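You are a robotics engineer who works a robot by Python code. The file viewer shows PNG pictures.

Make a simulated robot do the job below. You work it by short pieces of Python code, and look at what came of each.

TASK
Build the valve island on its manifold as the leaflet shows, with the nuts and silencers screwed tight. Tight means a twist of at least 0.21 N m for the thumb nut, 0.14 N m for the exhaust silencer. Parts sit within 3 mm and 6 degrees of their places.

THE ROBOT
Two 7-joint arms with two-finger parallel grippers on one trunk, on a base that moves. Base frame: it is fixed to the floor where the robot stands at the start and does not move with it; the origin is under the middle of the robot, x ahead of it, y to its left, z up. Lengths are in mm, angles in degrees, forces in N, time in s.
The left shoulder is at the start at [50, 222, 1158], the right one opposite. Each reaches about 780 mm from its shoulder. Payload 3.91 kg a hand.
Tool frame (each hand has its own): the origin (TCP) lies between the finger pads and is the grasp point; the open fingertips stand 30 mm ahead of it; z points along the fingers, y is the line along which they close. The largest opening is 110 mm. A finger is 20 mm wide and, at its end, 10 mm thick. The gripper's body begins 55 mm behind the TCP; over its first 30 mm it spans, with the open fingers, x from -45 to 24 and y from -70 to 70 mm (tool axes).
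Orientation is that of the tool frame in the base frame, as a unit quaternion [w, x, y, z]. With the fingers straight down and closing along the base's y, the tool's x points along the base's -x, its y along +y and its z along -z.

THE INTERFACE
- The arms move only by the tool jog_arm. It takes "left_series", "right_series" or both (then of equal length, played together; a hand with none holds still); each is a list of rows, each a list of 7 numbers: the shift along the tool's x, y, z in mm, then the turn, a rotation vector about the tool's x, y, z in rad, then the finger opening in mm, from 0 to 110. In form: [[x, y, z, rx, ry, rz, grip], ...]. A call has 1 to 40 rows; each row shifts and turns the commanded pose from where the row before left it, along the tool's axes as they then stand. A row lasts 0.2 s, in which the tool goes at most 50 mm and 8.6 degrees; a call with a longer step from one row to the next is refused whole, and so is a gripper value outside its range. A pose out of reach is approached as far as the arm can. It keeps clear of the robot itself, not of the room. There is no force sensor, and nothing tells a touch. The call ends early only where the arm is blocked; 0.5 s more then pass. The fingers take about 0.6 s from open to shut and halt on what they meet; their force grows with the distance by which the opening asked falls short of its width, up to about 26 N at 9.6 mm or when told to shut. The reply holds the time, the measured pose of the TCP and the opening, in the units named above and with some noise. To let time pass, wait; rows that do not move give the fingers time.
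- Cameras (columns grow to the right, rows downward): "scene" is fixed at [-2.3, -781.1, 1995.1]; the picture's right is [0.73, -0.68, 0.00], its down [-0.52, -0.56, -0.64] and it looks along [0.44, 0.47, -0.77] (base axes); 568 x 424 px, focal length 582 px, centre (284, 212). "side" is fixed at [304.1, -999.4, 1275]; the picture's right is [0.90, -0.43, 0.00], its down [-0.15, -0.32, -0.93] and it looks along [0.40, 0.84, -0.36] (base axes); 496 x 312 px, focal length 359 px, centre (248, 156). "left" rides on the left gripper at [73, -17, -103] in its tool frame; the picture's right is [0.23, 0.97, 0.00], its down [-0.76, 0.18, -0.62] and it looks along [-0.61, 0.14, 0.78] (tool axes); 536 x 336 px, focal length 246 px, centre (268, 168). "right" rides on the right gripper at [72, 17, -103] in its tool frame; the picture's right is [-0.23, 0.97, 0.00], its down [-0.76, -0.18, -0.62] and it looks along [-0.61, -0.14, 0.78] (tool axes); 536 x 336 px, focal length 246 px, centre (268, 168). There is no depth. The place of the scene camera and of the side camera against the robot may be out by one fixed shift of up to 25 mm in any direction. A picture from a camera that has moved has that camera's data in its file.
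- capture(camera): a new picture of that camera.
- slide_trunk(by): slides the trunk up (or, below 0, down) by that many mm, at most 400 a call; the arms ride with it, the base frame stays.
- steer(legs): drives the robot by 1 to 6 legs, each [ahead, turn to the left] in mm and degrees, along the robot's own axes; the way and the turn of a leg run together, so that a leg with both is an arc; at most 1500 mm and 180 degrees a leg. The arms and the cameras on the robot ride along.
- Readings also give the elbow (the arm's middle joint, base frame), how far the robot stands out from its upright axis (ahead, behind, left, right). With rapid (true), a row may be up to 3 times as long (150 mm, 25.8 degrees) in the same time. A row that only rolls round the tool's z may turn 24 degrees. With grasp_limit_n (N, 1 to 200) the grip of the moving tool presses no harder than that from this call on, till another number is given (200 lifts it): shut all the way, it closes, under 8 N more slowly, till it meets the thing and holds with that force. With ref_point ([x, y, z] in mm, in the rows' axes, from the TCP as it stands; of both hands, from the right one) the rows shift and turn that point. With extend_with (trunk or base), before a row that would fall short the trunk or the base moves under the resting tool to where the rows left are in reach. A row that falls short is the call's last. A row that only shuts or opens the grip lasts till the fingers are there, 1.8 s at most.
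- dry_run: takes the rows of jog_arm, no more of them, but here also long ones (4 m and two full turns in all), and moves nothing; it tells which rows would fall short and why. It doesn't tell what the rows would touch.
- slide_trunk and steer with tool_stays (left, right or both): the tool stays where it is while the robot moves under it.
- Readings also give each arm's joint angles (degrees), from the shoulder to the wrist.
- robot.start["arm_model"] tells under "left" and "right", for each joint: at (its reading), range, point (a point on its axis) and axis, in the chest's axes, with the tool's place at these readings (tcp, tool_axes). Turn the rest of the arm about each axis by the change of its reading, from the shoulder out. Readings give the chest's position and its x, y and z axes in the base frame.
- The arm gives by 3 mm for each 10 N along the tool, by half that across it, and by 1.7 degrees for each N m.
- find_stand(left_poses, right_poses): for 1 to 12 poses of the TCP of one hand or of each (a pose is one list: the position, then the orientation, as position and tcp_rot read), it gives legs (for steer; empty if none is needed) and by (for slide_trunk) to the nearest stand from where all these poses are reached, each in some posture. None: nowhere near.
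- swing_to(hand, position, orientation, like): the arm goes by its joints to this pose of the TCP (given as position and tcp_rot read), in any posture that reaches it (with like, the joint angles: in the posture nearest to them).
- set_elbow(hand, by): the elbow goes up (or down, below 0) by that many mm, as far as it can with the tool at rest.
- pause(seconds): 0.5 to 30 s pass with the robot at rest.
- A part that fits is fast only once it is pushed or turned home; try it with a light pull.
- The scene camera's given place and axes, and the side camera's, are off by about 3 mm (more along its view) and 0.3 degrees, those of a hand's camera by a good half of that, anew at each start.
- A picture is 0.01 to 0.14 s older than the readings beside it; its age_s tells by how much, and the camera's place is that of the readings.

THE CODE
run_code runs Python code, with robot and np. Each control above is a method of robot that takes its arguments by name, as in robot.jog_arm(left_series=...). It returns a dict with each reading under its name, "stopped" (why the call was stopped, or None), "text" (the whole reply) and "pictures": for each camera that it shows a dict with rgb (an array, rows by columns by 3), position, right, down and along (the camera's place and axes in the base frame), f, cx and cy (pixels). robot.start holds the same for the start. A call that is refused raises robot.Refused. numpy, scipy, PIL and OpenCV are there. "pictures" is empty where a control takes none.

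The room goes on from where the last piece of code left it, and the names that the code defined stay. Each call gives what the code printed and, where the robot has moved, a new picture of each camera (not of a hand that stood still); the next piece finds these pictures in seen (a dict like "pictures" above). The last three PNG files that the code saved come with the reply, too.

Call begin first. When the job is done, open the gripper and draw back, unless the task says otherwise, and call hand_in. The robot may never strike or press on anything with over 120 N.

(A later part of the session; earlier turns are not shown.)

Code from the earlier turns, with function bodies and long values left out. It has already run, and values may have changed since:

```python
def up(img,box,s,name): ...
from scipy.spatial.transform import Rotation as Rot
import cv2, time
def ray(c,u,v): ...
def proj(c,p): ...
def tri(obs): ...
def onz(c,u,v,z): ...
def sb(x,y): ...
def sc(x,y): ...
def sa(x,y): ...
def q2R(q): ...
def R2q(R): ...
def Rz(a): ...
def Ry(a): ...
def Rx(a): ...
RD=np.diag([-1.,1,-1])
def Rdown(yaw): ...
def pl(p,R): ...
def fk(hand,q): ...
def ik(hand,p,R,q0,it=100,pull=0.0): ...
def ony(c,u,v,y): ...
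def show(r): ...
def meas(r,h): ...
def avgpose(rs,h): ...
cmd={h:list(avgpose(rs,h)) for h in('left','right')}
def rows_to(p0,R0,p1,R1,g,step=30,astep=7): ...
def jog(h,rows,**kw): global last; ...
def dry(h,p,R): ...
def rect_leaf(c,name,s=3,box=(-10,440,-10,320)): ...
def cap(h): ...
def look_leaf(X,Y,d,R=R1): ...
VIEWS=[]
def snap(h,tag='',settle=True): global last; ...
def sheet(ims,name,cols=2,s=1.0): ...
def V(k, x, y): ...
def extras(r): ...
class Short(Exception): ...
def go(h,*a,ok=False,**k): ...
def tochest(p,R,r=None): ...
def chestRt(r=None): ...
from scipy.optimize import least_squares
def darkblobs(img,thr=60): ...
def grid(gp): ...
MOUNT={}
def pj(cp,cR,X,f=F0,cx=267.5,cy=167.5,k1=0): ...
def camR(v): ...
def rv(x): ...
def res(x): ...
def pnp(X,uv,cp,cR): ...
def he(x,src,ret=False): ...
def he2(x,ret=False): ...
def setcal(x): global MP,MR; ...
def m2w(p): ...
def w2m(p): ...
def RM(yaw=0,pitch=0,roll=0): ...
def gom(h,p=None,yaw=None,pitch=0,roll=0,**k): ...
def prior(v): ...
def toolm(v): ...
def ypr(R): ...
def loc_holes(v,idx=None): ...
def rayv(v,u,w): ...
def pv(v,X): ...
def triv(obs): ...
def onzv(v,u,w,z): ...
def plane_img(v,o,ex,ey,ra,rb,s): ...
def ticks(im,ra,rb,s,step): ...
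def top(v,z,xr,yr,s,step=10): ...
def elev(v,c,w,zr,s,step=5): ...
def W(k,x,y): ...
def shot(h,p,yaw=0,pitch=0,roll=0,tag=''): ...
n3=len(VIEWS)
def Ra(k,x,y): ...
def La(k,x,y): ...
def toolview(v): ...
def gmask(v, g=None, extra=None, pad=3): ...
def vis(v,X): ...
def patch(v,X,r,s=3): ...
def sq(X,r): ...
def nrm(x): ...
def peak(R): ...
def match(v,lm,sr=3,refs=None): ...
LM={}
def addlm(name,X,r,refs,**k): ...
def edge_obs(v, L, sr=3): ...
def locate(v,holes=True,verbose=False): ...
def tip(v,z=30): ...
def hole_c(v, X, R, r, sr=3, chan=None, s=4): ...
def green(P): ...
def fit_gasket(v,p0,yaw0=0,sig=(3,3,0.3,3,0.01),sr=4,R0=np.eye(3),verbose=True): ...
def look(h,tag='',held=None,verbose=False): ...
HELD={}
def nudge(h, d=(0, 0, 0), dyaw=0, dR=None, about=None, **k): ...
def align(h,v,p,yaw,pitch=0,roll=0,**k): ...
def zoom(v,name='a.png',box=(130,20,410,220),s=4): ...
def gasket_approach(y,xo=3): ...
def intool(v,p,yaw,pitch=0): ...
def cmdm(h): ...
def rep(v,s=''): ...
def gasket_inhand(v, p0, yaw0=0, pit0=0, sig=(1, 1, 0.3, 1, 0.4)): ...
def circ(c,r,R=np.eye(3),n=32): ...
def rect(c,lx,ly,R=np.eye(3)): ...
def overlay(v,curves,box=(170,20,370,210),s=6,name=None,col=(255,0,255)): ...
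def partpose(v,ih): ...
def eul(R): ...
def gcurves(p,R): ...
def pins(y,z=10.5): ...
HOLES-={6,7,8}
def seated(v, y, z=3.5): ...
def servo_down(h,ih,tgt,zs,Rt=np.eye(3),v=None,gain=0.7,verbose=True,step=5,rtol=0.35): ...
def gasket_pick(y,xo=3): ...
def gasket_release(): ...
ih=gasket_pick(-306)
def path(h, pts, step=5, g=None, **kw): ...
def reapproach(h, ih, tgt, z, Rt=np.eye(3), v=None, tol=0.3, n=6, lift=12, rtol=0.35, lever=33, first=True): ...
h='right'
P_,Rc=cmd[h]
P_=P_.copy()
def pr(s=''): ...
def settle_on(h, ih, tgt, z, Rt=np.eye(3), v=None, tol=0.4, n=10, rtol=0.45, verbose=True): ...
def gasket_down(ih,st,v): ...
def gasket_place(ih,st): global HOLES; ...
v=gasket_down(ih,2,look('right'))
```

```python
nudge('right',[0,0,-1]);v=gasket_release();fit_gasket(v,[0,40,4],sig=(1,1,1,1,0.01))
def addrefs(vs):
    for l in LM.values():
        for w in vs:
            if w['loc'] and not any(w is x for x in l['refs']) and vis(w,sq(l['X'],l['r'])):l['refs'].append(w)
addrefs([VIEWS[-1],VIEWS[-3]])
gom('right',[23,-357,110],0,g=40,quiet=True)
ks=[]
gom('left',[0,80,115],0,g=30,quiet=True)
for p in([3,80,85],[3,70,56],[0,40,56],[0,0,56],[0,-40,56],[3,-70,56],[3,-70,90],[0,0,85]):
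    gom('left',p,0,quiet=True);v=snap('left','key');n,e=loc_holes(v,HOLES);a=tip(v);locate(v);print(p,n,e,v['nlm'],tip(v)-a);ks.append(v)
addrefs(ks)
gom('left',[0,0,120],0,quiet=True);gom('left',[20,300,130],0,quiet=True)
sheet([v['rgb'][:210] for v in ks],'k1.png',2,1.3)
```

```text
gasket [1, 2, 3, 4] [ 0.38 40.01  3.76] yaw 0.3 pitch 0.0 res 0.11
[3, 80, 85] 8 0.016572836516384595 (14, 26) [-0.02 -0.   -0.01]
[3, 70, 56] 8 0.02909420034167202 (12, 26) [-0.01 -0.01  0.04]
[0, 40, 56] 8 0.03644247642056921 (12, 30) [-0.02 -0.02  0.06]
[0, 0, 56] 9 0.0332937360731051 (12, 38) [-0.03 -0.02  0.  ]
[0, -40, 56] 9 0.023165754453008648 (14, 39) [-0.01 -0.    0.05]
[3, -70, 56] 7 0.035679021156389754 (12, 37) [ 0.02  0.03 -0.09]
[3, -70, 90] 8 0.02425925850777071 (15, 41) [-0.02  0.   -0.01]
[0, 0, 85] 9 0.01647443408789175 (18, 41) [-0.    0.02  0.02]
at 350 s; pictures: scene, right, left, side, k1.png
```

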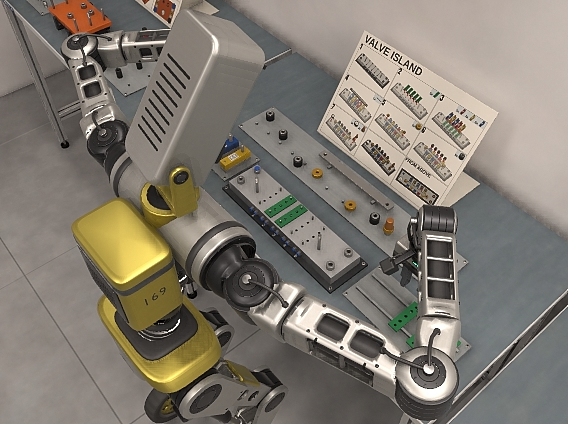

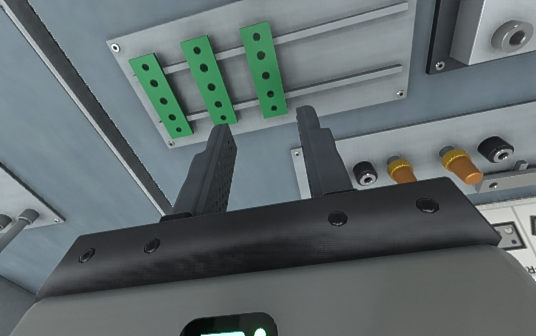

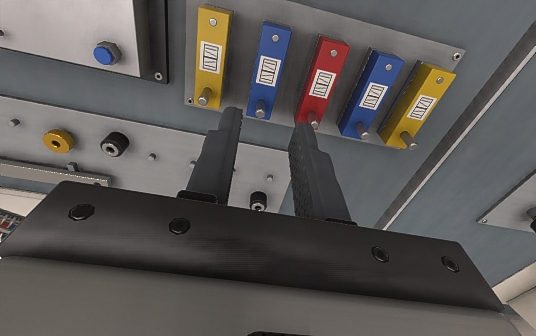

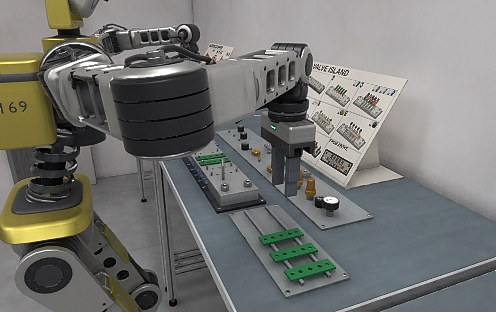

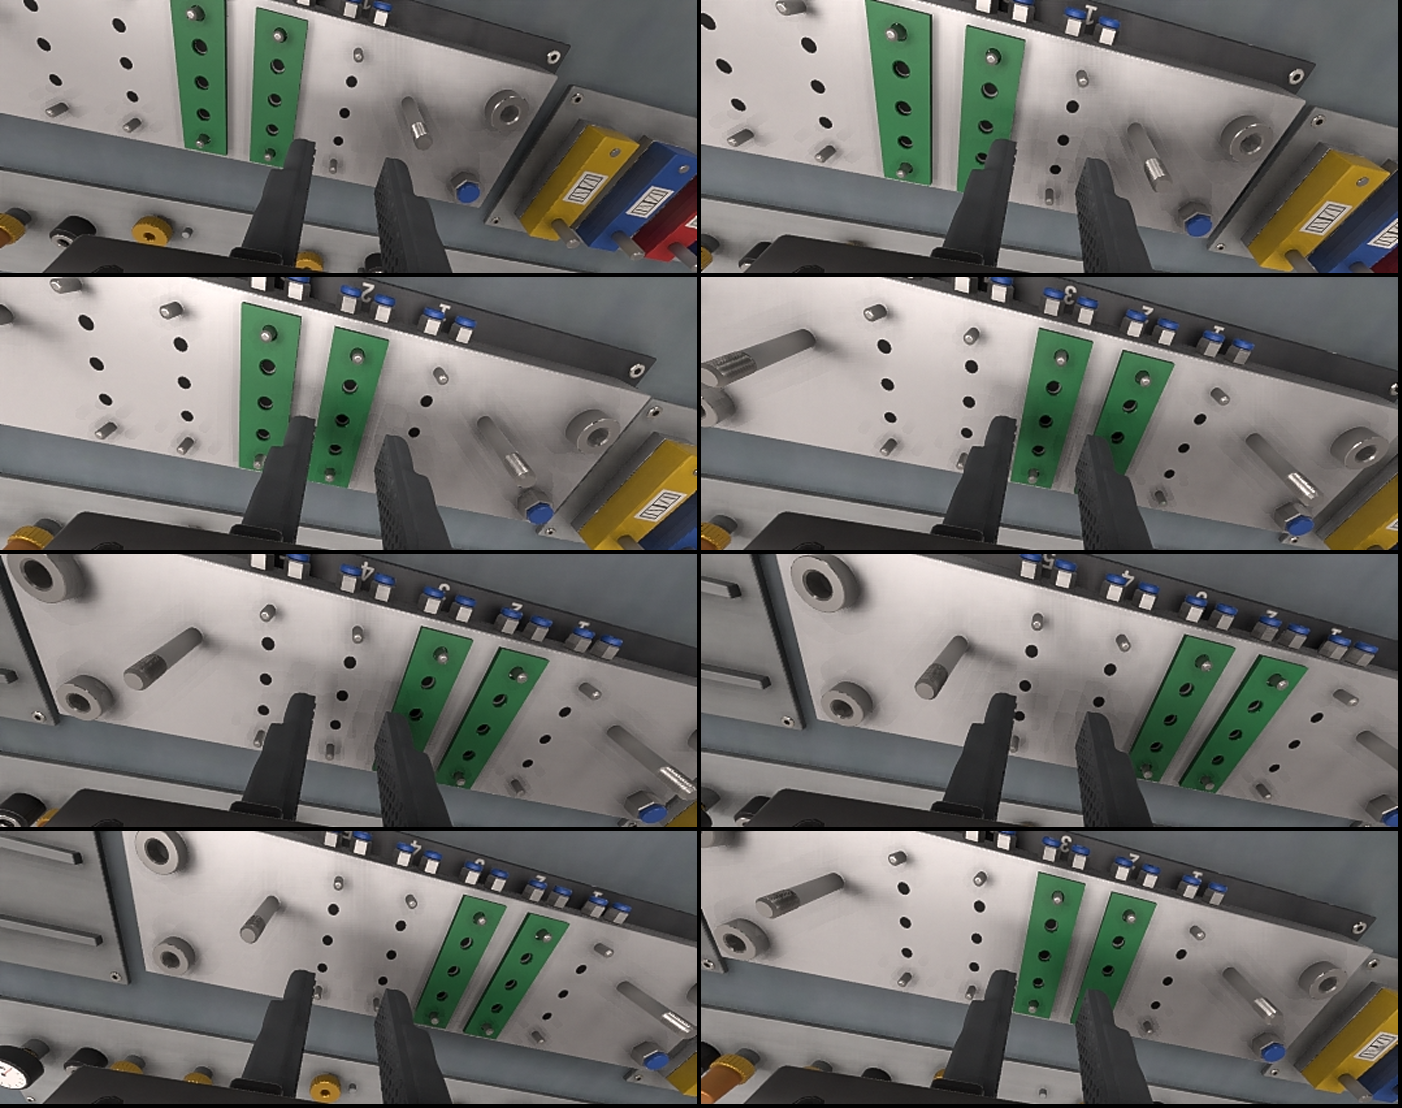

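```python
ih=gasket_pick(-356.6);dry('right',m2w([3,80,30]),RM());v=gasket_place(ih,1);overlay(v,gcurves(*partpose(v,ih)),name='g3.png',s=4);
```

```text
before grip [ 2.86  0.48 26.36] [-0.39 -0.1   0.13]
gripped 24.0 [ 3.14 -0.2  26.27] [-0.2   0.1  -0.12]
in hand [0, 1, 2, 3, 4] [ 3.33 -0.12 26.45] yaw -0.27 pitch 0.36 res 0.22
every row is in reach
 appr 0 err [2.99 0.81 3.72] [-0.59 -0.02  0.24] (13, 35)
 appr 1 err [ 0.37 -0.3  -0.35] [-0.11 -0.01  0.21] (13, 36)
 appr 2 err [-0.44  0.43  0.7 ] [-0.09 -0.02  0.24] (14, 36)
 appr 3 err [-0.39  0.42 -0.37] [-0.1  -0.02  0.26] (14, 35)
 appr 4 err [-0.43  0.47  0.62] [-0.1  -0.02  0.25] (13, 36)
 appr 5 err [-0.36  0.41  0.54] [-0.11 -0.03  0.26] (13, 36)
 appr 6 err [-0.4   0.47 -1.49] [-0.11 -0.03  0.24] (13, 32)
 appr 7 err [-0.05 -0.63 -0.  ] [-0.11 -0.    0.2 ] (13, 35)
 appr 8 err [-0.1  -0.64  1.43] [-0.09  0.    0.25] (13, 37)
 appr 9 err [-0.08 -0.57  0.39] [-0.1  -0.01  0.27] (14, 37)
Traceback (most recent call last):
  File "code45", line 2, in <module>
    ih=gasket_pick(-356.6);dry('right',m2w([3,80,30]),RM());v=gasket_place(ih,1);overlay(v,gcurves(*partpose(v,ih)),name='g3.png',s=4);
                                                              ~~~~~~~~~~~~^^^^^^
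  File "code43", line 28, in gasket_place
    v=settle_on(h,ih,[0,y],17.5)
  File "code43", line 14, in settle_on
    raise Exception('not aligned')
Exception: not aligned
at 375 s; pictures: scene, right, side
```

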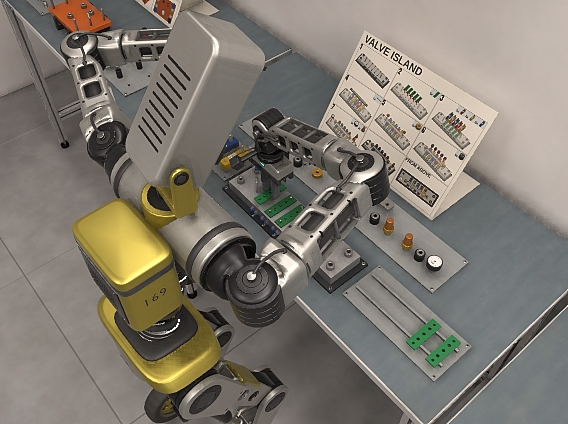

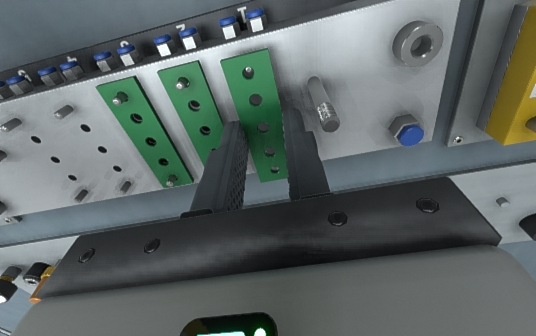

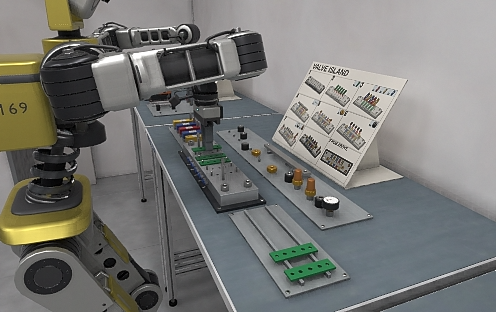

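```python
def settle_on(h,ih,tgt,z,Rt=np.eye(3),v=None,tol=0.42,n=12,rtol=0.45,verbose=True):
    v=v or look(h);m=0
    for k in range(n):
        p,R=partpose(v,ih);d=np.array([tgt[0],tgt[1],z])-p
        w=np.degrees(Rot.from_matrix(Rt@R.T).as_rotvec())
        if verbose:print(' appr',k,'err',-d,eul(R@Rt.T),v['nlm'])
        if np.hypot(d[0],d[1])<tol+0.03*k and -1.3<d[2]<0.8 and np.abs(w).max()<rtol:return v
        m=0 if np.linalg.norm(d)>1.8 else m+1
        g=max(0.35,1/(m+0.6)) if m else 1
        w=np.where(np.abs(w)>rtol,w*0.7,0);D=MR@rv(np.radians(w))@MR.T
        P,Rc=cmd[h];a=Rc@ih[0];P=P+MR@(d*g)+a-D@a;Rc=D@Rc
        path(h,[(P+[0,0,6],Rc),(P+[0,0,6],Rc),(P,Rc)],step=8);v=look(h)
    raise Exception('not aligned')
v=settle_on('right',ih,[0,80],17.5)
v=gasket_down(ih,1,v);im1=overlay(v,gcurves(*partpose(v,ih)),s=4)
p,R=partpose(v,ih)
if p[2]>4.7:nudge('right',[0,0,-1])
v=gasket_release();fit_gasket(v,[0,80,4],sig=(1,1,1,1,0.01));addrefs([v])
ih=gasket_pick(-409.3);v=gasket_place(ih,4);im2=overlay(v,gcurves(*partpose(v,ih)),s=4);sheet([im1,im2],'g4.png')
```

```text
appr 0 err [ 0.34 -0.1  -1.13] [-0.1  -0.    0.21] (12, 36)
 appr 1 err [-0.48  0.61  0.12] [-0.09  0.02  0.21] (14, 35)
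 appr 2 err [-0.62  0.62  0.13] [-0.08  0.02  0.22] (14, 34)
 appr 3 err [-0.27  0.23  0.55] [-0.08 -0.01  0.26] (14, 36)
down 14 [-0.21  0.18 -0.07] [-0.08 -0.03  0.24] 24.0
in hand [0, 1, 2, 3, 4] [ 3.15 -0.19 26.41] yaw -0.19 pitch 0.31 res 0.41
down 12 [-0.24  0.13 -0.1 ] [-0.09 -0.    0.24] 24.0
in hand [0, 1, 2, 3, 4] [ 3.09 -0.19 26.41] yaw -0.06 pitch 0.15 res 0.53
down 9 [-0.01 -0.31 -0.75] [-0.1  -0.01  0.25] 24.0
in hand [0, 1, 2, 3, 4] [ 2.9  -0.17 26.47] yaw -0.09 pitch -0.12 res 1.11
down 6 [ 0.   -0.26  1.25] [-0.1   0.01  0.3 ] 24.0
in hand [0, 1, 2, 3] [ 2.87 -0.26 26.62] yaw -0.39 pitch 0.78 res 0.33
down 4.1 [-0.02  0.19 -0.2 ] [-0.06 -0.01  0.37] 24.0
in hand [0, 1, 2, 3] [ 2.86 -0.22 26.69] yaw 0.19 pitch 0.84 res 1.98
gasket [0, 1, 2, 3, 4] [ 0.26 80.14  3.77] yaw -0.11 pitch 0.0 res 0.92
before grip [ 2.94 -0.13 26.09] [-0.29  0.14  0.16]
gripped 24.3 [ 2.98 -0.17 26.1 ] [ 0.25 -0.14 -0.16]
in hand [0, 1, 2, 3, 4] [ 3.2  -0.1  26.18] yaw 0.12 pitch 0.48 res 0.44
 appr 0 err [1.95 2.41 4.7 ] [-0.07  0.02  0.36] (8, 32)
 appr 1 err [-0.72 -1.17 -0.66] [-0.11  0.02  0.34] (9, 23)
 appr 2 err [-0.12 -0.4   0.03] [-0.08  0.01  0.39] (9, 29)
down 14 [-0.06 -0.31 -0.5 ] [-0.08  0.03  0.37] 24.3
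in hand [0, 1, 2, 3, 4] [ 2.93 -0.16 26.07] yaw 0.24 pitch -0.07 res 0.58
down 12 [-0.05 -0.26 -0.54] [-0.1   0.02  0.34] 24.3
in hand [0, 1, 2, 3, 4] [ 2.87 -0.16 26.15] yaw 0.28 pitch 0.06 res 0.47
down 9 [-0.05 -0.36  0.78] [-0.    0.13  0.44] 24.3
in hand [0, 1, 2, 3, 4] [ 2.8  -0.15 26.06] yaw 0.10 pitch -0.21 res 0.81
down 6 [-0.06 -0.35  0.08] [0.01 0.12 0.45] 24.3
in hand [0, 1, 2, 3] [ 2.62 -0.19 26.37] yaw 0.09 pitch 0.84 res 0.37
down 4.1 [-0.08 -0.26  0.08] [-0.08  0.02  0.38] 24.3
in hand [0, 1, 2, 3] [ 2.58 -0.21 26.48] yaw 0.30 pitch 1.00 res 1.21
at 414 s; pictures: scene, right, side, g4.png
```

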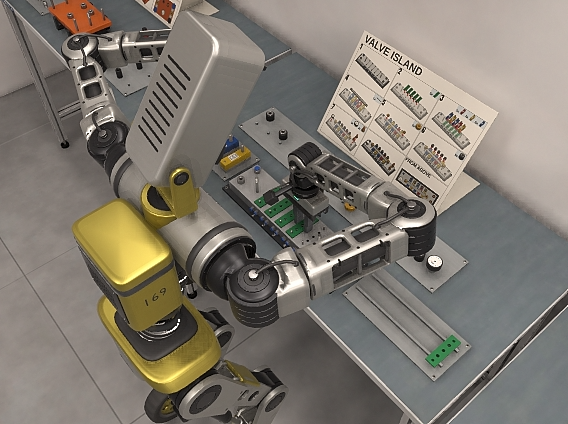

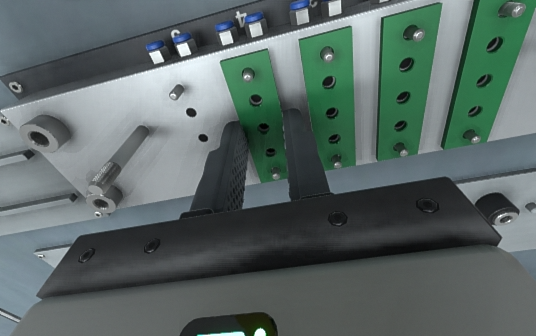

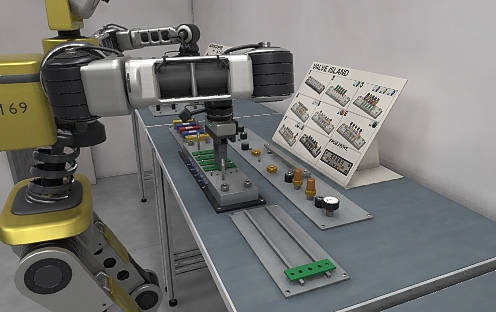

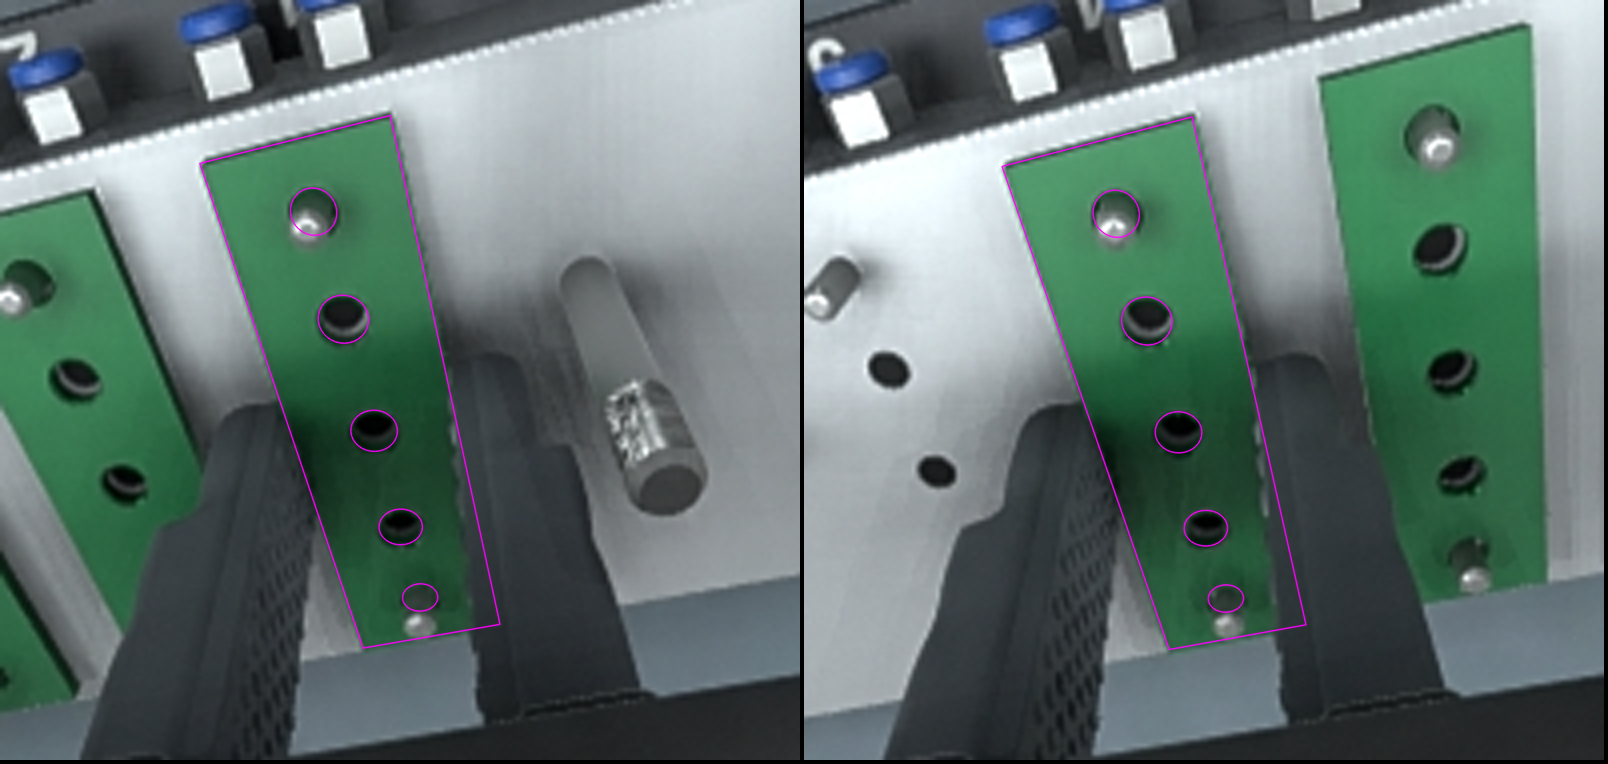

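```python
h='right';go(h,g=30,quiet=True);HELD[h]=None
nudge(h,[0,0,25],step=8);va=look(h);fit_gasket(va,[0,-40,4],sig=(1,1,1,1,0.01))
gom(h,[3,-72,47],0,quiet=True);vb=look(h,verbose=True)
addrefs([va,vb])
for st in(2,3,4):
    for x in(-33,-18,0,18):addlm('g%d_%d'%(st,x),[x,80-40*(st-1),4],5.5,[va,vb],amax=12,sig=0.2)
gom(h,[3,-72,110],0,quiet=True)
ih=gasket_pick(-460.3);v=gasket_place(ih,5);im2=overlay(v,gcurves(*partpose(v,ih)),s=4,name='g5.png')
```

```text
gasket [1, 2, 3, 4] [  0.27 -40.35   3.61] yaw -0.02 pitch 0.0 res 0.24
loc (9, 27) [ 1.24  0.34 -0.58 -0.12 -0.06 -0.06] {'h12': 0.01, 'h13': 0.02, 'h14': 0.05, 's_mnr': 0.05, 's_gnl': 0.11, 's_gfl': 0.04, 'portNR': 0.11, 'portFR': 0.14, 'fit4': 0.14}
before grip [ 2.62 -0.67 26.63] [-0.25  0.15  0.2 ]
gripped 24.1 [ 2.53 -0.23 26.79] [-0.09 -0.09 -0.19]
in hand [0, 1, 2, 3, 4] [ 2.67 -0.14 26.88] yaw -0.18 pitch 0.27 res 0.39
 appr 0 err [-0.01  1.39  3.14] [-0.4   0.1   0.19] (15, 25)
 appr 1 err [-0.13 -0.4  -0.46] [-0.41  0.08  0.19] (15, 18)
down 14 [-0.12 -0.42 -0.13] [-0.39  0.1   0.12] 24.1
in hand [0, 1, 2, 3, 4] [ 2.46 -0.21 26.78] yaw -0.05 pitch 0.08 res 0.39
down 12 [-0.15 -0.3  -0.2 ] [-0.38  0.13  0.22] 24.1
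in hand [0, 1, 2, 3, 4] [ 2.44 -0.21 26.74] yaw 0.08 pitch -0.01 res 0.29
down 9 [-0.17 -0.22  0.35] [-0.42  0.08  0.18] 24.1
in hand [0, 1, 2, 3, 4] [ 2.27 -0.23 26.73] yaw -0.04 pitch -0.41 res 0.73
down 6 [ 0.13 -0.24 -0.09] [-0.31  0.19  0.21] 24.1
in hand [0, 1, 2, 3] [ 2.1  -0.29 27.01] yaw -0.17 pitch 0.39 res 0.41
down 4.1 [ 0.09 -0.2  -0.17] [-0.39  0.12  0.15] 24.1
in hand [0, 1, 2, 3] [ 1.87 -0.35 27.08] yaw 0.17 pitch 1.33 res 0.92
at 443 s; pictures: scene, right, side, g5.png
```

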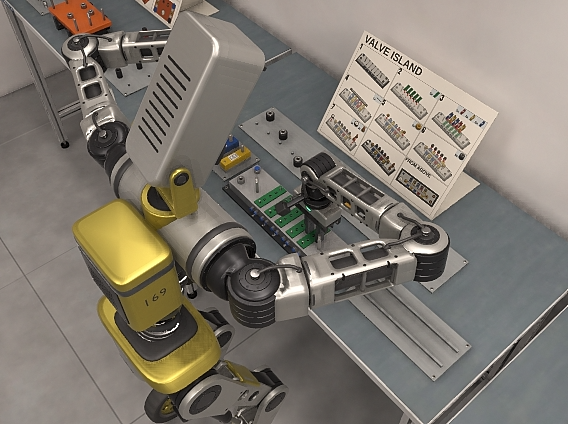

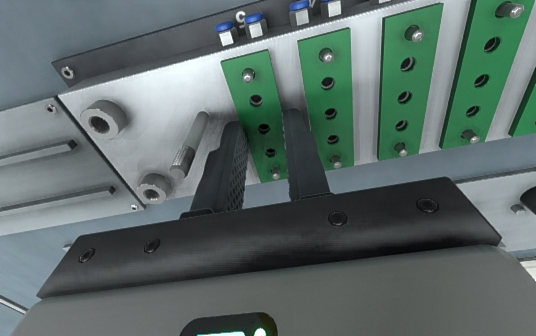

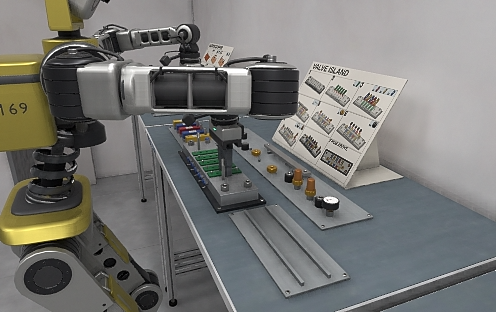

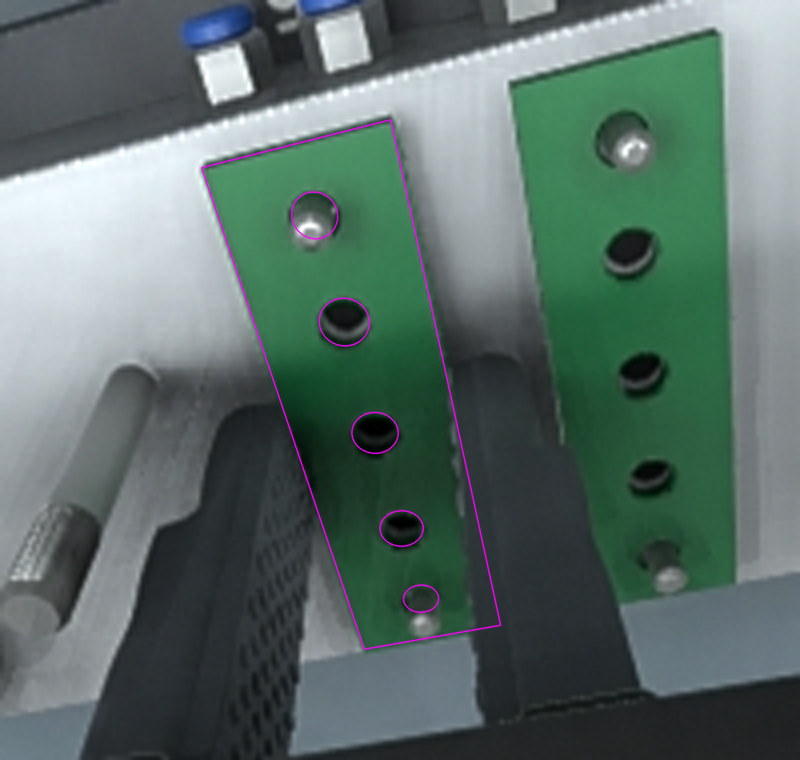

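```python
v=gasket_release();gom('right',[30,-330,130],0,quiet=True)
for k in list(LM):
    if k.startswith('g') and '_' in k and k[1].isdigit():LM.pop(k)
ks=[]
gom('left',[0,80,115],0,g=30,quiet=True)
for p in([3,70,56],[0,40,56],[0,0,56],[0,-40,56],[3,-70,56]):
    gom('left',p,0,quiet=True);v=look('left','key',verbose=True);ks.append(v)
for st in range(1,6):
    fit_gasket(ks[st-1],[0,80-40*(st-1),3.8],sig=(1,1,1,1,0.01))
    for x in(-33,-18,0,18):addlm('g%d_%d'%(st,x),[x,80-40*(st-1),4],5.5,ks,amax=10,sig=0.3)
gom('left',[3,-70,115],0,quiet=True);gom('left',[20,304,115],0,g=60,quiet=True);gom('left',[20,304,62],0,quiet=True);v=look('left')
sheet([top(v,-1,(-35,75),(225,385),8)],'v0.png',1)
sheet([top(ks[2],4,(-55,55),(-110,110),6)],'v1.png',1)
```

```text
loc (6, 26) [ 0.55  0.05  0.48  0.01 -0.28 -0.09] {'s_mnl': 0.06, 's_vnr': 0.11, 's_vfr': 0.2, 'portG': 0.03, 'plug': 0.17, 'fit0': 0.04}
loc (6, 30) [ 0.78 -0.2   0.56  0.01 -0.04 -0.02] {'s_mnl': 0.18, 's_vnr': 0.19, 's_vfr': 0.07, 'portG': 0.44, 'plug': 0.3, 'fit0': 0.08}
loc (4, 37) [-0.53  0.4   1.12 -0.06 -0.01 -0.11] {'s_vfr': 0.11, 'plug': 0.14, 'fit0': 0.06, 'fit1': 0.18}
loc (8, 37) [ 0.18 -0.37 -0.43 -0.04 -0.07  0.05] {'s_gfl': 0.04, 's_vfr': 0.54, 'portFR': 0.36, 'plug': 0.26, 'fit0': 0.19, 'fit1': 0.11, 'fit2': 0.23, 'fit3': 2.01}
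loc (7, 35) [ 0.24  0.24  0.11 -0.13 -0.3   0.  ] {'s_gfl': 0.11, 's_vfr': 0.04, 'portFR': 0.25, 'fit0': 0.08, 'fit1': 0.03, 'fit2': 0.11, 'fit3': 0.16}
gasket [1, 2, 3, 4] [ 0.35 80.2   3.3 ] yaw 0.52 pitch 0.0 res 0.12
gasket [0, 1, 2, 3, 4] [-0.08 39.41  3.87] yaw 0.28 pitch -0.0 res 0.26
gasket [0, 1, 2, 3, 4] [0.01 0.37 3.91] yaw 0.09 pitch -0.0 res 0.26
gasket [0, 1, 2, 3, 4] [  0.03 -39.62   3.97] yaw 0.1 pitch -0.0 res 0.54
gasket [0, 1] [  0.42 -80.44   2.94] yaw -0.97 pitch 0.0 res 0.09
at 462 s; pictures: scene, right, left, side, v0.png, v1.png
```

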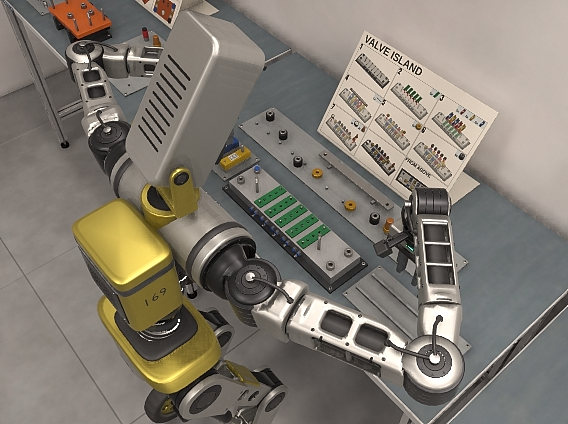

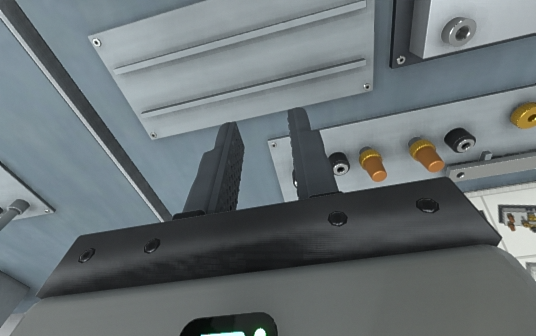

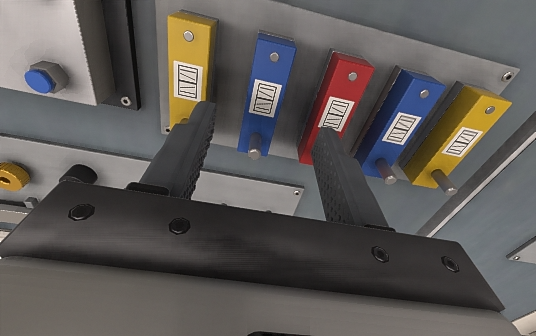

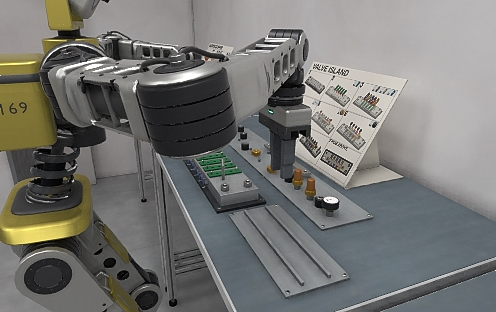

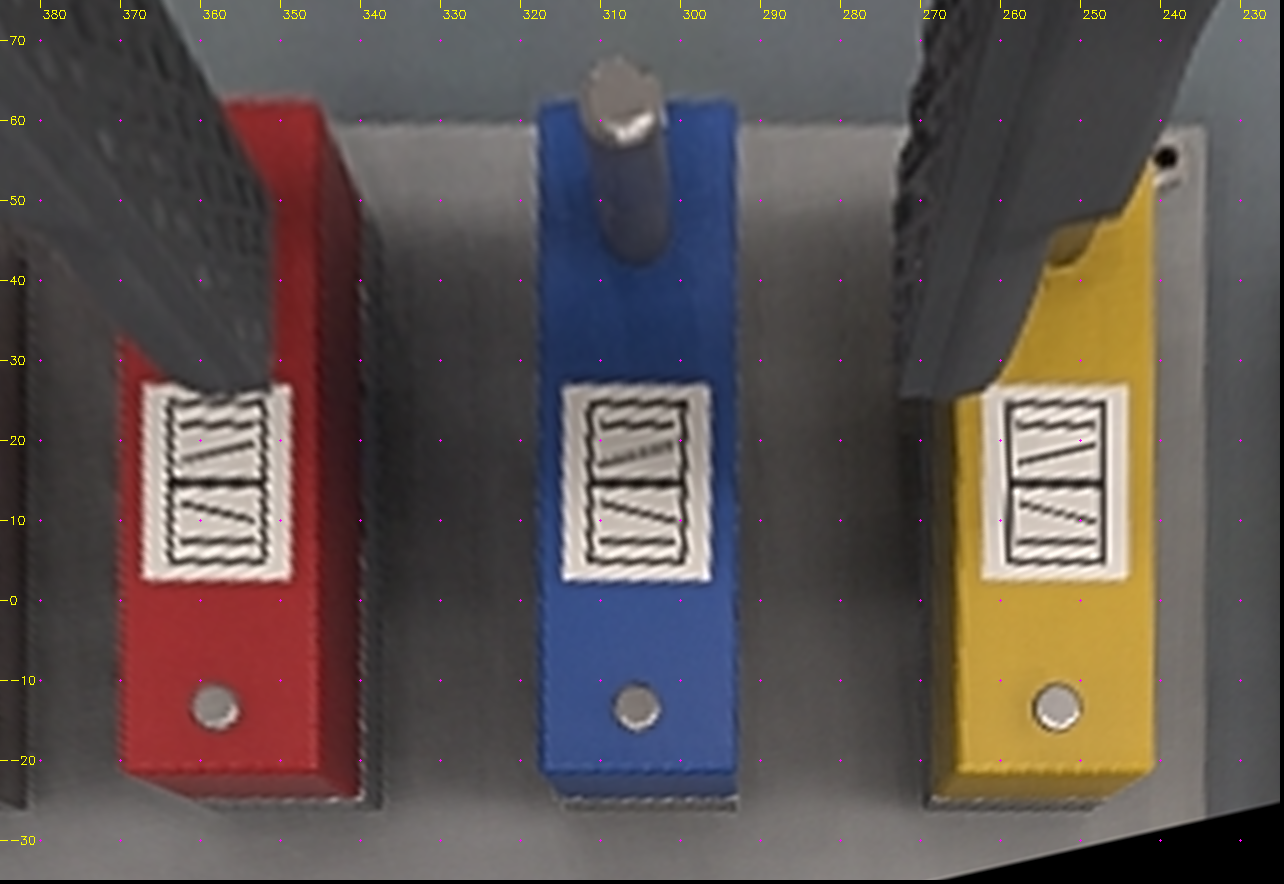

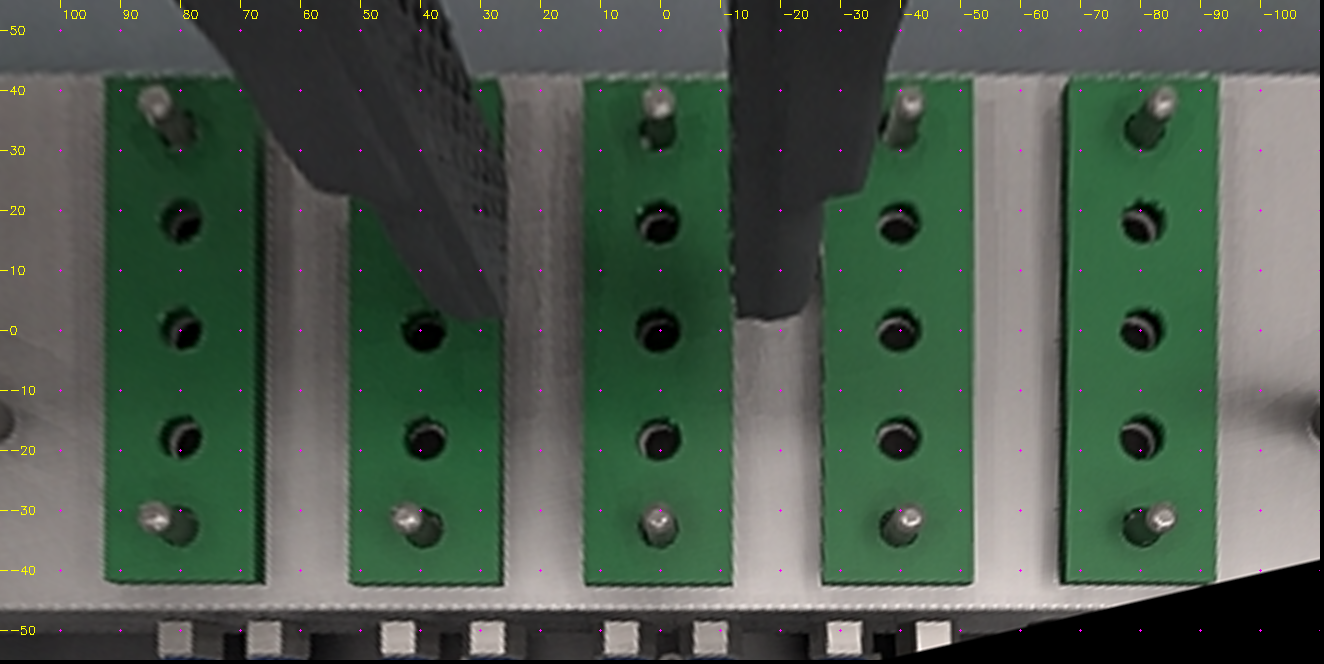

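```python
def gmask(v,g=None,extra=None,pad=3,zmax=30.5):
    g=v['g'] if g is None else g;t,Rm=MOUNT[v['hand']];m=np.zeros((336,536),np.uint8)
    boxes=[]
    for s in(-1,1):
        boxes+=[((-10.5,10.5),(s*g/2,s*(g/2+11.5)),(-2,zmax)),((-10.5,11),(s*g/2,s*(g/2+16)),(-40,2)),((-12,14),(s*g/2,s*(g/2+20)),(-60,-36))]
    boxes.append(((-20,24.5),(-100,100),(-60,-54)))
    if extra: boxes+=extra
    for b in boxes:
        X=np.array([[x,y,z] for x in b[0] for y in b[1] for z in b[2]],float);uv=pj(t,Rm,X)
        cv2.fillConvexPoly(m,cv2.convexHull(np.round(uv).astype(np.int32)),1)
    uv=pj(t,Rm,np.array([[24.5,-100,-54],[24.5,100,-54]]));a=np.polyfit(uv[:,0],uv[:,1],1)
    yy,xx=np.mgrid[:336,:536];m[yy>np.polyval(a,xx)]=1
    if pad:m=cv2.dilate(m,np.ones((2*pad+1,2*pad+1),np.uint8))
    m[:1]=1;m[:,:1]=1;m[:,-1:]=1
    return m>0
def seg(a,b,n,sp=4,mg=2.5,tag=''):
    a,b=np.array(a,float),np.array(b,float);L=np.linalg.norm(b-a);t=(b-a)/L;k=max(1,int((L-2*mg)/sp))
    return [(a+t*(mg+(i+0.5)*(L-2*mg)/k),t,np.array(n,float),tag) for i in range(k)]
def ring(c,r,n=16,tag='',a0=0,a1=360):
    return [(np.array(c,float)+r*np.array([np.cos(a),np.sin(a),0]),np.array([-np.sin(a),np.cos(a),0]),np.array([np.cos(a),np.sin(a),0]),tag) for a in np.radians(np.linspace(a0,a1,n,endpoint=False))]
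def edge_at(v,X,t,n,sr,hw=1.8,thr=18,chan=None,sign=0):
    P=plane_img(v,X,n,t,(-sr-0.75,sr+0.75+1e-6),(-hw,hw+1e-6),4).astype(float).mean(0)
    if chan is not None:
        c=chan(P);d=c[4:]-c[:-4];d=d*sign if sign else np.abs(d)
    else:d=np.linalg.norm(P[4:]-P[:-4],axis=1)
    j=d.argmax()
    if j<1 or j>len(d)-2 or d[j]<thr:return None
    lo=max(0,j-4);w=np.clip(d[lo:j+5]-0.6*d[j],0,None);jj=lo+(w*np.arange(len(w))).sum()/w.sum()
    return (jj+2)/4-sr-0.75
def fit_edges(v,model,p0,R0,sig,srs=(3,1.5,1,1),ch={},verbose=False,hw=1.8):
    # sig: x,y,z (mm), yaw,roll,pitch (deg), about the axes of R0
    x=np.zeros(6);p0=np.array(p0,float);sig=np.array(sig,float)
    def pose(x):return p0+x[:3],R0@Rz(x[3])@Rx(x[4])@Ry(x[5])
    for sr in srs:
        p,R=pose(x);A=[];T=[];U=[];tg=[];offs=[]
        for a,t,n,tag in model:
            X=p+R@a
            if not vis(v,[X+R@n*0.8,X-R@n*0.8,X+R@t*hw,X-R@t*hw]):continue
            o=edge_at(v,X,R@t,R@n,sr,hw=hw,**ch.get(tag,ch.get('*',{})))
            if o is None:continue
            A.append(a);T.append(t);U.append(pv(v,X+R@n*o));tg.append(tag);offs.append(o)
        if len(A)<5:return None
        A,T,U=map(np.array,(A,T,U))
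        def f(x):
            p,R=pose(x);a=pv(v,p+A@R.T);t=pv(v,p+(A+0.3*T)@R.T)-a;t/=np.linalg.norm(t,axis=1)[:,None]
            return np.r_[((U-a)[:,0]*t[:,1]-(U-a)[:,1]*t[:,0])/0.3,x/sig]
        s=least_squares(f,x,loss='soft_l1');s=least_squares(f,s.x,loss='cauchy',f_scale=1.5);x=s.x
    p,R=pose(x);tg=np.array(tg);offs=np.array(offs)
    if verbose:print('fit',p,x[3:],len(A),'rms %.2f'%(np.sqrt(np.mean(s.fun[:-6]**2))*0.3),{str(k):(int((tg==k).sum()),float(np.round(np.median(offs[tg==k]),2))) for k in sorted(set(tg))})
    return p,R,len(A)
VW=12.45
VALVE=seg([-42,-VW,0],[-42,VW,0],[-1,0,0],tag='near')+seg([42,-VW,0],[42,-6,0],[1,0,0],mg=1.5,tag='far')+seg([42,6,0],[42,VW,0],[1,0,0],mg=1.5,tag='far')+seg([-42,-VW,0],[42,-VW,0],[0,-1,0],tag='r')+seg([-42,VW,0],[42,VW,0],[0,1,0],tag='l')
LX0,LX1,LY=-18.1,6.4,9.2
VALVE+=seg([LX0,-LY,0.1],[LX0,LY,0.1],[-1,0,0],3,2,'ln')+seg([LX1,-LY,0.1],[LX1,LY,0.1],[1,0,0],3,2,'lf')+seg([LX0,-LY,0.1],[LX1,-LY,0.1],[0,-1,0],3,2,'lr')+seg([LX0,LY,0.1],[LX1,LY,0.1],[0,1,0],3,2,'ll')
def sat(P):return P.max(-1)-P.min(-1)
VCH={k:dict(chan=sat,sign=1) for k in('ln','lf','lr','ll')}
for y in(253.3,305.4,357.8):fit_edges(v,VALVE,[20.5,y,-1],np.eye(3),(2,2,2,2,0.01,0.01),ch=VCH,verbose=True,srs=(2,1,1))
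for w in VIEWS[n3:n3+2]:
    for y in(252.1,304.1,356.1,409,461.5):fit_edges(w,VALVE,[19.5,y,-1],np.eye(3),(2,2,2,2,0.01,0.01),ch=VCH,verbose=True,srs=(2,1,1))
```

```text
fit [ 21.04 252.75  -2.58] [ 0.13  0.   -0.  ] 44 rms 0.21 {'l': (9, -0.22), 'lf': (2, 0.23), 'll': (4, 0.1), 'ln': (4, -0.03), 'lr': (6, 0.1), 'near': (4, 0.08), 'r': (15, -0.08)}
fit [ 21.07 305.44  -1.93] [-0.01 -0.   -0.  ] 64 rms 0.48 {'far': (2, -0.07), 'l': (19, -0.12), 'lf': (4, 0.26), 'll': (6, 0.44), 'ln': (4, 0.48), 'lr': (6, 0.32), 'near': (4, -0.03), 'r': (19, -0.04)}
fit [ 20.88 358.29  -2.  ] [ 0.4 -0.  -0. ] 41 rms 0.16 {'far': (1, 0.1), 'l': (10, -0.08), 'll': (5, 0.23), 'ln': (4, 0.02), 'lr': (4, 0.15), 'near': (4, -0.04), 'r': (13, -0.05)}
fit [ 20.04 251.15  -3.2 ] [ 0.16  0.   -0.  ] 50 rms 0.24 {'l': (13, -0.11), 'lf': (4, 0.1), 'll': (6, 0.08), 'ln': (4, 0.08), 'lr': (6, 0.19), 'r': (17, -0.11)}
fit [ 20.24 303.6   -4.07] [ 0.36  0.   -0.  ] 62 rms 0.47 {'far': (1, 0.25), 'l': (18, -0.16), 'lf': (4, 0.52), 'll': (6, 0.66), 'ln': (4, 0.44), 'lr': (6, 0.25), 'near': (4, 0.0), 'r': (19, -0.24)}
fit [ 19.93 356.48  -2.89] [ 0.35 -0.   -0.  ] 64 rms 0.37 {'far': (2, -0.13), 'l': (19, -0.04), 'lf': (4, 0.09), 'll': (6, 0.39), 'ln': (4, 0.09), 'lr': (6, -0.03), 'near': (4, -0.06), 'r': (19, 0.19)}
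fit [ 19.94 409.27  -2.73] [ 0.32 -0.   -0.  ] 64 rms 0.37 {'far': (2, 0.06), 'l': (19, -0.25), 'lf': (4, 0.28), 'll': (6, 0.51), 'ln': (4, 0.59), 'lr': (6, 0.31), 'near': (4, -0.01), 'r': (19, -0.11)}
fit [ 19.39 461.33  -1.9 ] [ 0.21 -0.   -0.  ] 52 rms 0.12 {'l': (15, -0.12), 'lf': (4, 0.11), 'll': (6, 0.2), 'ln': (4, 0.04), 'lr': (6, -0.11), 'near': (4, 0.01), 'r': (13, -0.02)}
fit [ 20.63 252.45  -2.67] [ 0.04 -0.   -0.  ] 64 rms 0.15 {'far': (2, 0.23), 'l': (19, -0.08), 'lf': (4, -0.04), 'll': (6, 0.13), 'ln': (4, -0.03), 'lr': (6, 0.02), 'near': (4, 0.02), 'r': (19, -0.03)}
fit [ 21.34 305.32  -4.62] [ 0.19 -0.   -0.  ] 63 rms 0.40 {'far': (2, 0.44), 'l': (19, -0.19), 'lf': (4, 0.33), 'll': (6, 0.49), 'ln': (4, 0.59), 'lr': (6, 0.39), 'near': (4, -0.02), 'r': (18, -0.12)}
fit [ 20.98 357.62  -3.72] [0.16 0.   0.  ] 57 rms 0.13 {'far': (1, -0.25), 'l': (14, -0.05), 'lf': (4, 0.06), 'll': (6, 0.2), 'ln': (4, 0.09), 'lr': (6, 0.02), 'near': (3, -0.1), 'r': (19, 0.03)}
fit [ 20.72 409.17  -2.52] [ 0.12 -0.   -0.  ] 57 rms 0.32 {'l': (16, -0.18), 'lf': (4, 0.21), 'll': (6, 0.53), 'ln': (4, 0.42), 'lr': (6, 0.1), 'near': (4, -0.16), 'r': (17, -0.09)}
fit [ 20.55 461.53  -2.68] [ 0.12 -0.    0.  ] 62 rms 0.15 {'far': (2, 0.04), 'l': (17, -0.04), 'lf': (4, 0.03), 'll': (6, -0.14), 'ln': (4, -0.06), 'lr': (6, -0.3), 'near': (4, 0.14), 'r': (19, 0.0)}
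at 462 s; pictures: none, as the robot has not moved
```

```python
def mn(P):return P.min(-1)
VCH={k:dict(chan=mn,sign=-1) for k in('ln','lf','lr','ll')}
for y in(253.3,305.4,357.8):fit_edges(v,VALVE,[20.5,y,-2],np.eye(3),(2,2,1,2,0.01,0.01),ch=VCH,verbose=True,srs=(2,1,1))
def yaw_of(R):return eul(R)[0]
def valve_fit(v,p,R=np.eye(3),sz=0.8,srs=(2,1,1),verbose=False,zmax=None):
    if zmax is not None:v['mask']=gmask(v,pad=1,zmax=zmax)
    p,R,n=fit_edges(v,VALVE,p,R,(2,2,sz,2,0.01,0.01),ch=VCH,srs=srs,verbose=verbose);return p,R
def valve_inhand(v,ih,verbose=True,sig=(1,1,0.4,1,0.05,0.4)):
    w=toolview(v);w['mask']=gmask(v,pad=1,zmax=ih[0][2])
    p,R,n=fit_edges(w,VALVE,ih[0],ih[1],sig,ch=VCH,srs=(1.5,1,1),verbose=verbose);return p,R
def valve_pick(y,xo=3,dz=13):
    h='left'
    gom(h,[20+xo,y,110],0,g=44,quiet=True)
    gom(h,[20+xo,y,62],0,quiet=True)
    v=look(h);vp,vR=valve_fit(v,[20.5,y,-2],srs=(3,1.5,1),verbose=True)
    for zz in(38,22,dz):
        pt,Rt=toolm(v);d=vp+vR@[xo,0,zz]-pt;w=yaw_of(vR)-ypr(Rt)[0]
        nudge(h,d*[0.8,0.8,1],dyaw=w if abs(w)>0.5 else 0,step=8)
        v=look(h);vp,vR=valve_fit(v,[vp[0],vp[1],-2],vR,srs=(3,1.5,1),zmax=min(30,zz))
    pt,Rt=toolm(v);q=Rt.T@(vp-pt);print('before grip',q,ypr(Rt)-[yaw_of(vR),0,0])
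    assert abs(q[1])<1.6 and abs(q[2]-dz)<2
    if abs(q[1])>0.7:nudge(h,[0,q[1],0])
    go(h,g=0,grasp_limit_n=200,quiet=True);v=look(h)
    vp,vR=valve_fit(v,[vp[0],vp[1],-2],vR,zmax=dz,verbose=True);pt,Rt=toolm(v);ih=(Rt.T@(vp-pt),Rt.T@vR);print('gripped',v['g'],ih[0],eul(RD.T@ih[1]))
    assert 21<v['g']<26
    HELD[h]=[((ih[0][0]-43,ih[0][0]+43),(-13,13),(dz-1,dz+29))]
    nudge(h,[0,0,15],step=5);v=look(h);q,R=valve_inhand(v,ih)
    gom(h,[20+xo,y,110],0,quiet=True);v=look(h);q,R=valve_inhand(v,(q,R));print('in hand',q,eul(RD.T@R))
    return (q,R),v
def vcurves(p,R):return [rect(p,84,2*VW,R),rect(p+R@[(LX0+LX1)/2,0,0],LX1-LX0,2*LY,R),circ(p+R@[26,0,22],4,R),circ(p+R@[-34,0,0.5],2.7,R)]
ih,v=valve_pick(305);overlay(v,vcurves(*partpose(v,ih)),name='v2.png',s=5,box=(170,0,370,215));
```

```text
fit [ 21.13 252.71  -2.82] [ 0.14  0.   -0.  ] 44 rms 0.19 {'l': (9, -0.2), 'lf': (2, 0.08), 'll': (4, 0.01), 'ln': (4, -0.13), 'lr': (6, 0.0), 'near': (4, 0.12), 'r': (15, -0.04)}
fit [ 21.15 305.5   -2.36] [-0.08 -0.   -0.  ] 64 rms 0.37 {'far': (2, 0.16), 'l': (19, -0.11), 'lf': (4, 0.01), 'll': (6, 0.11), 'ln': (4, 0.08), 'lr': (6, 0.03), 'near': (4, -0.04), 'r': (19, -0.01)}
fit [ 20.94 358.3   -2.01] [ 0.4 -0.  -0. ] 41 rms 0.12 {'far': (1, 0.08), 'l': (10, -0.09), 'll': (5, 0.15), 'ln': (4, -0.04), 'lr': (4, 0.01), 'near': (4, 0.04), 'r': (13, -0.03)}
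fit [ 21.17 304.31  -3.31] [-0.02 -0.   -0.  ] 64 rms 0.40 {'far': (2, 0.18), 'l': (19, -0.06), 'lf': (4, 0.01), 'll': (6, 0.15), 'ln': (4, 0.09), 'lr': (6, 0.02), 'near': (4, -0.05), 'r': (19, -0.01)}
before grip [ 2.63  0.12 12.92] [ 0.1  -0.34  0.04]
fit [ 20.65 304.02  -1.65] [ 0.23 -0.   -0.  ] 44 rms 0.53 {'far': (1, 0.12), 'l': (12, -0.21), 'lf': (4, 0.14), 'll': (6, 0.28), 'ln': (4, 0.03), 'lr': (6, -0.1), 'near': (4, 0.04), 'r': (7, 0.34)}
gripped 24.3 [ 2.6  -0.05 13.11] [ 0.13  0.33 -0.03]
fit [ 2.62 -0.21 13.  ] [ 0.29 -0.   -0.04] 43 rms 0.50 {'l': (12, -0.05), 'lf': (4, 0.07), 'll': (6, 0.46), 'ln': (4, 0.05), 'lr': (6, -0.28), 'near': (4, 0.0), 'r': (7, 0.43)}
fit [ 2.92 -0.12 12.45] [-0.38 -0.    0.28] 44 rms 0.58 {'far': (1, 0.03), 'l': (12, -0.08), 'lf': (4, 0.03), 'll': (6, 0.21), 'ln': (4, 0.04), 'lr': (6, -0.11), 'near': (4, -0.03), 'r': (7, 0.14)}
in hand [ 2.92 -0.12 12.45] [0.04 0.33 0.21]
at 473 s; pictures: scene, left, side, v2.png
```

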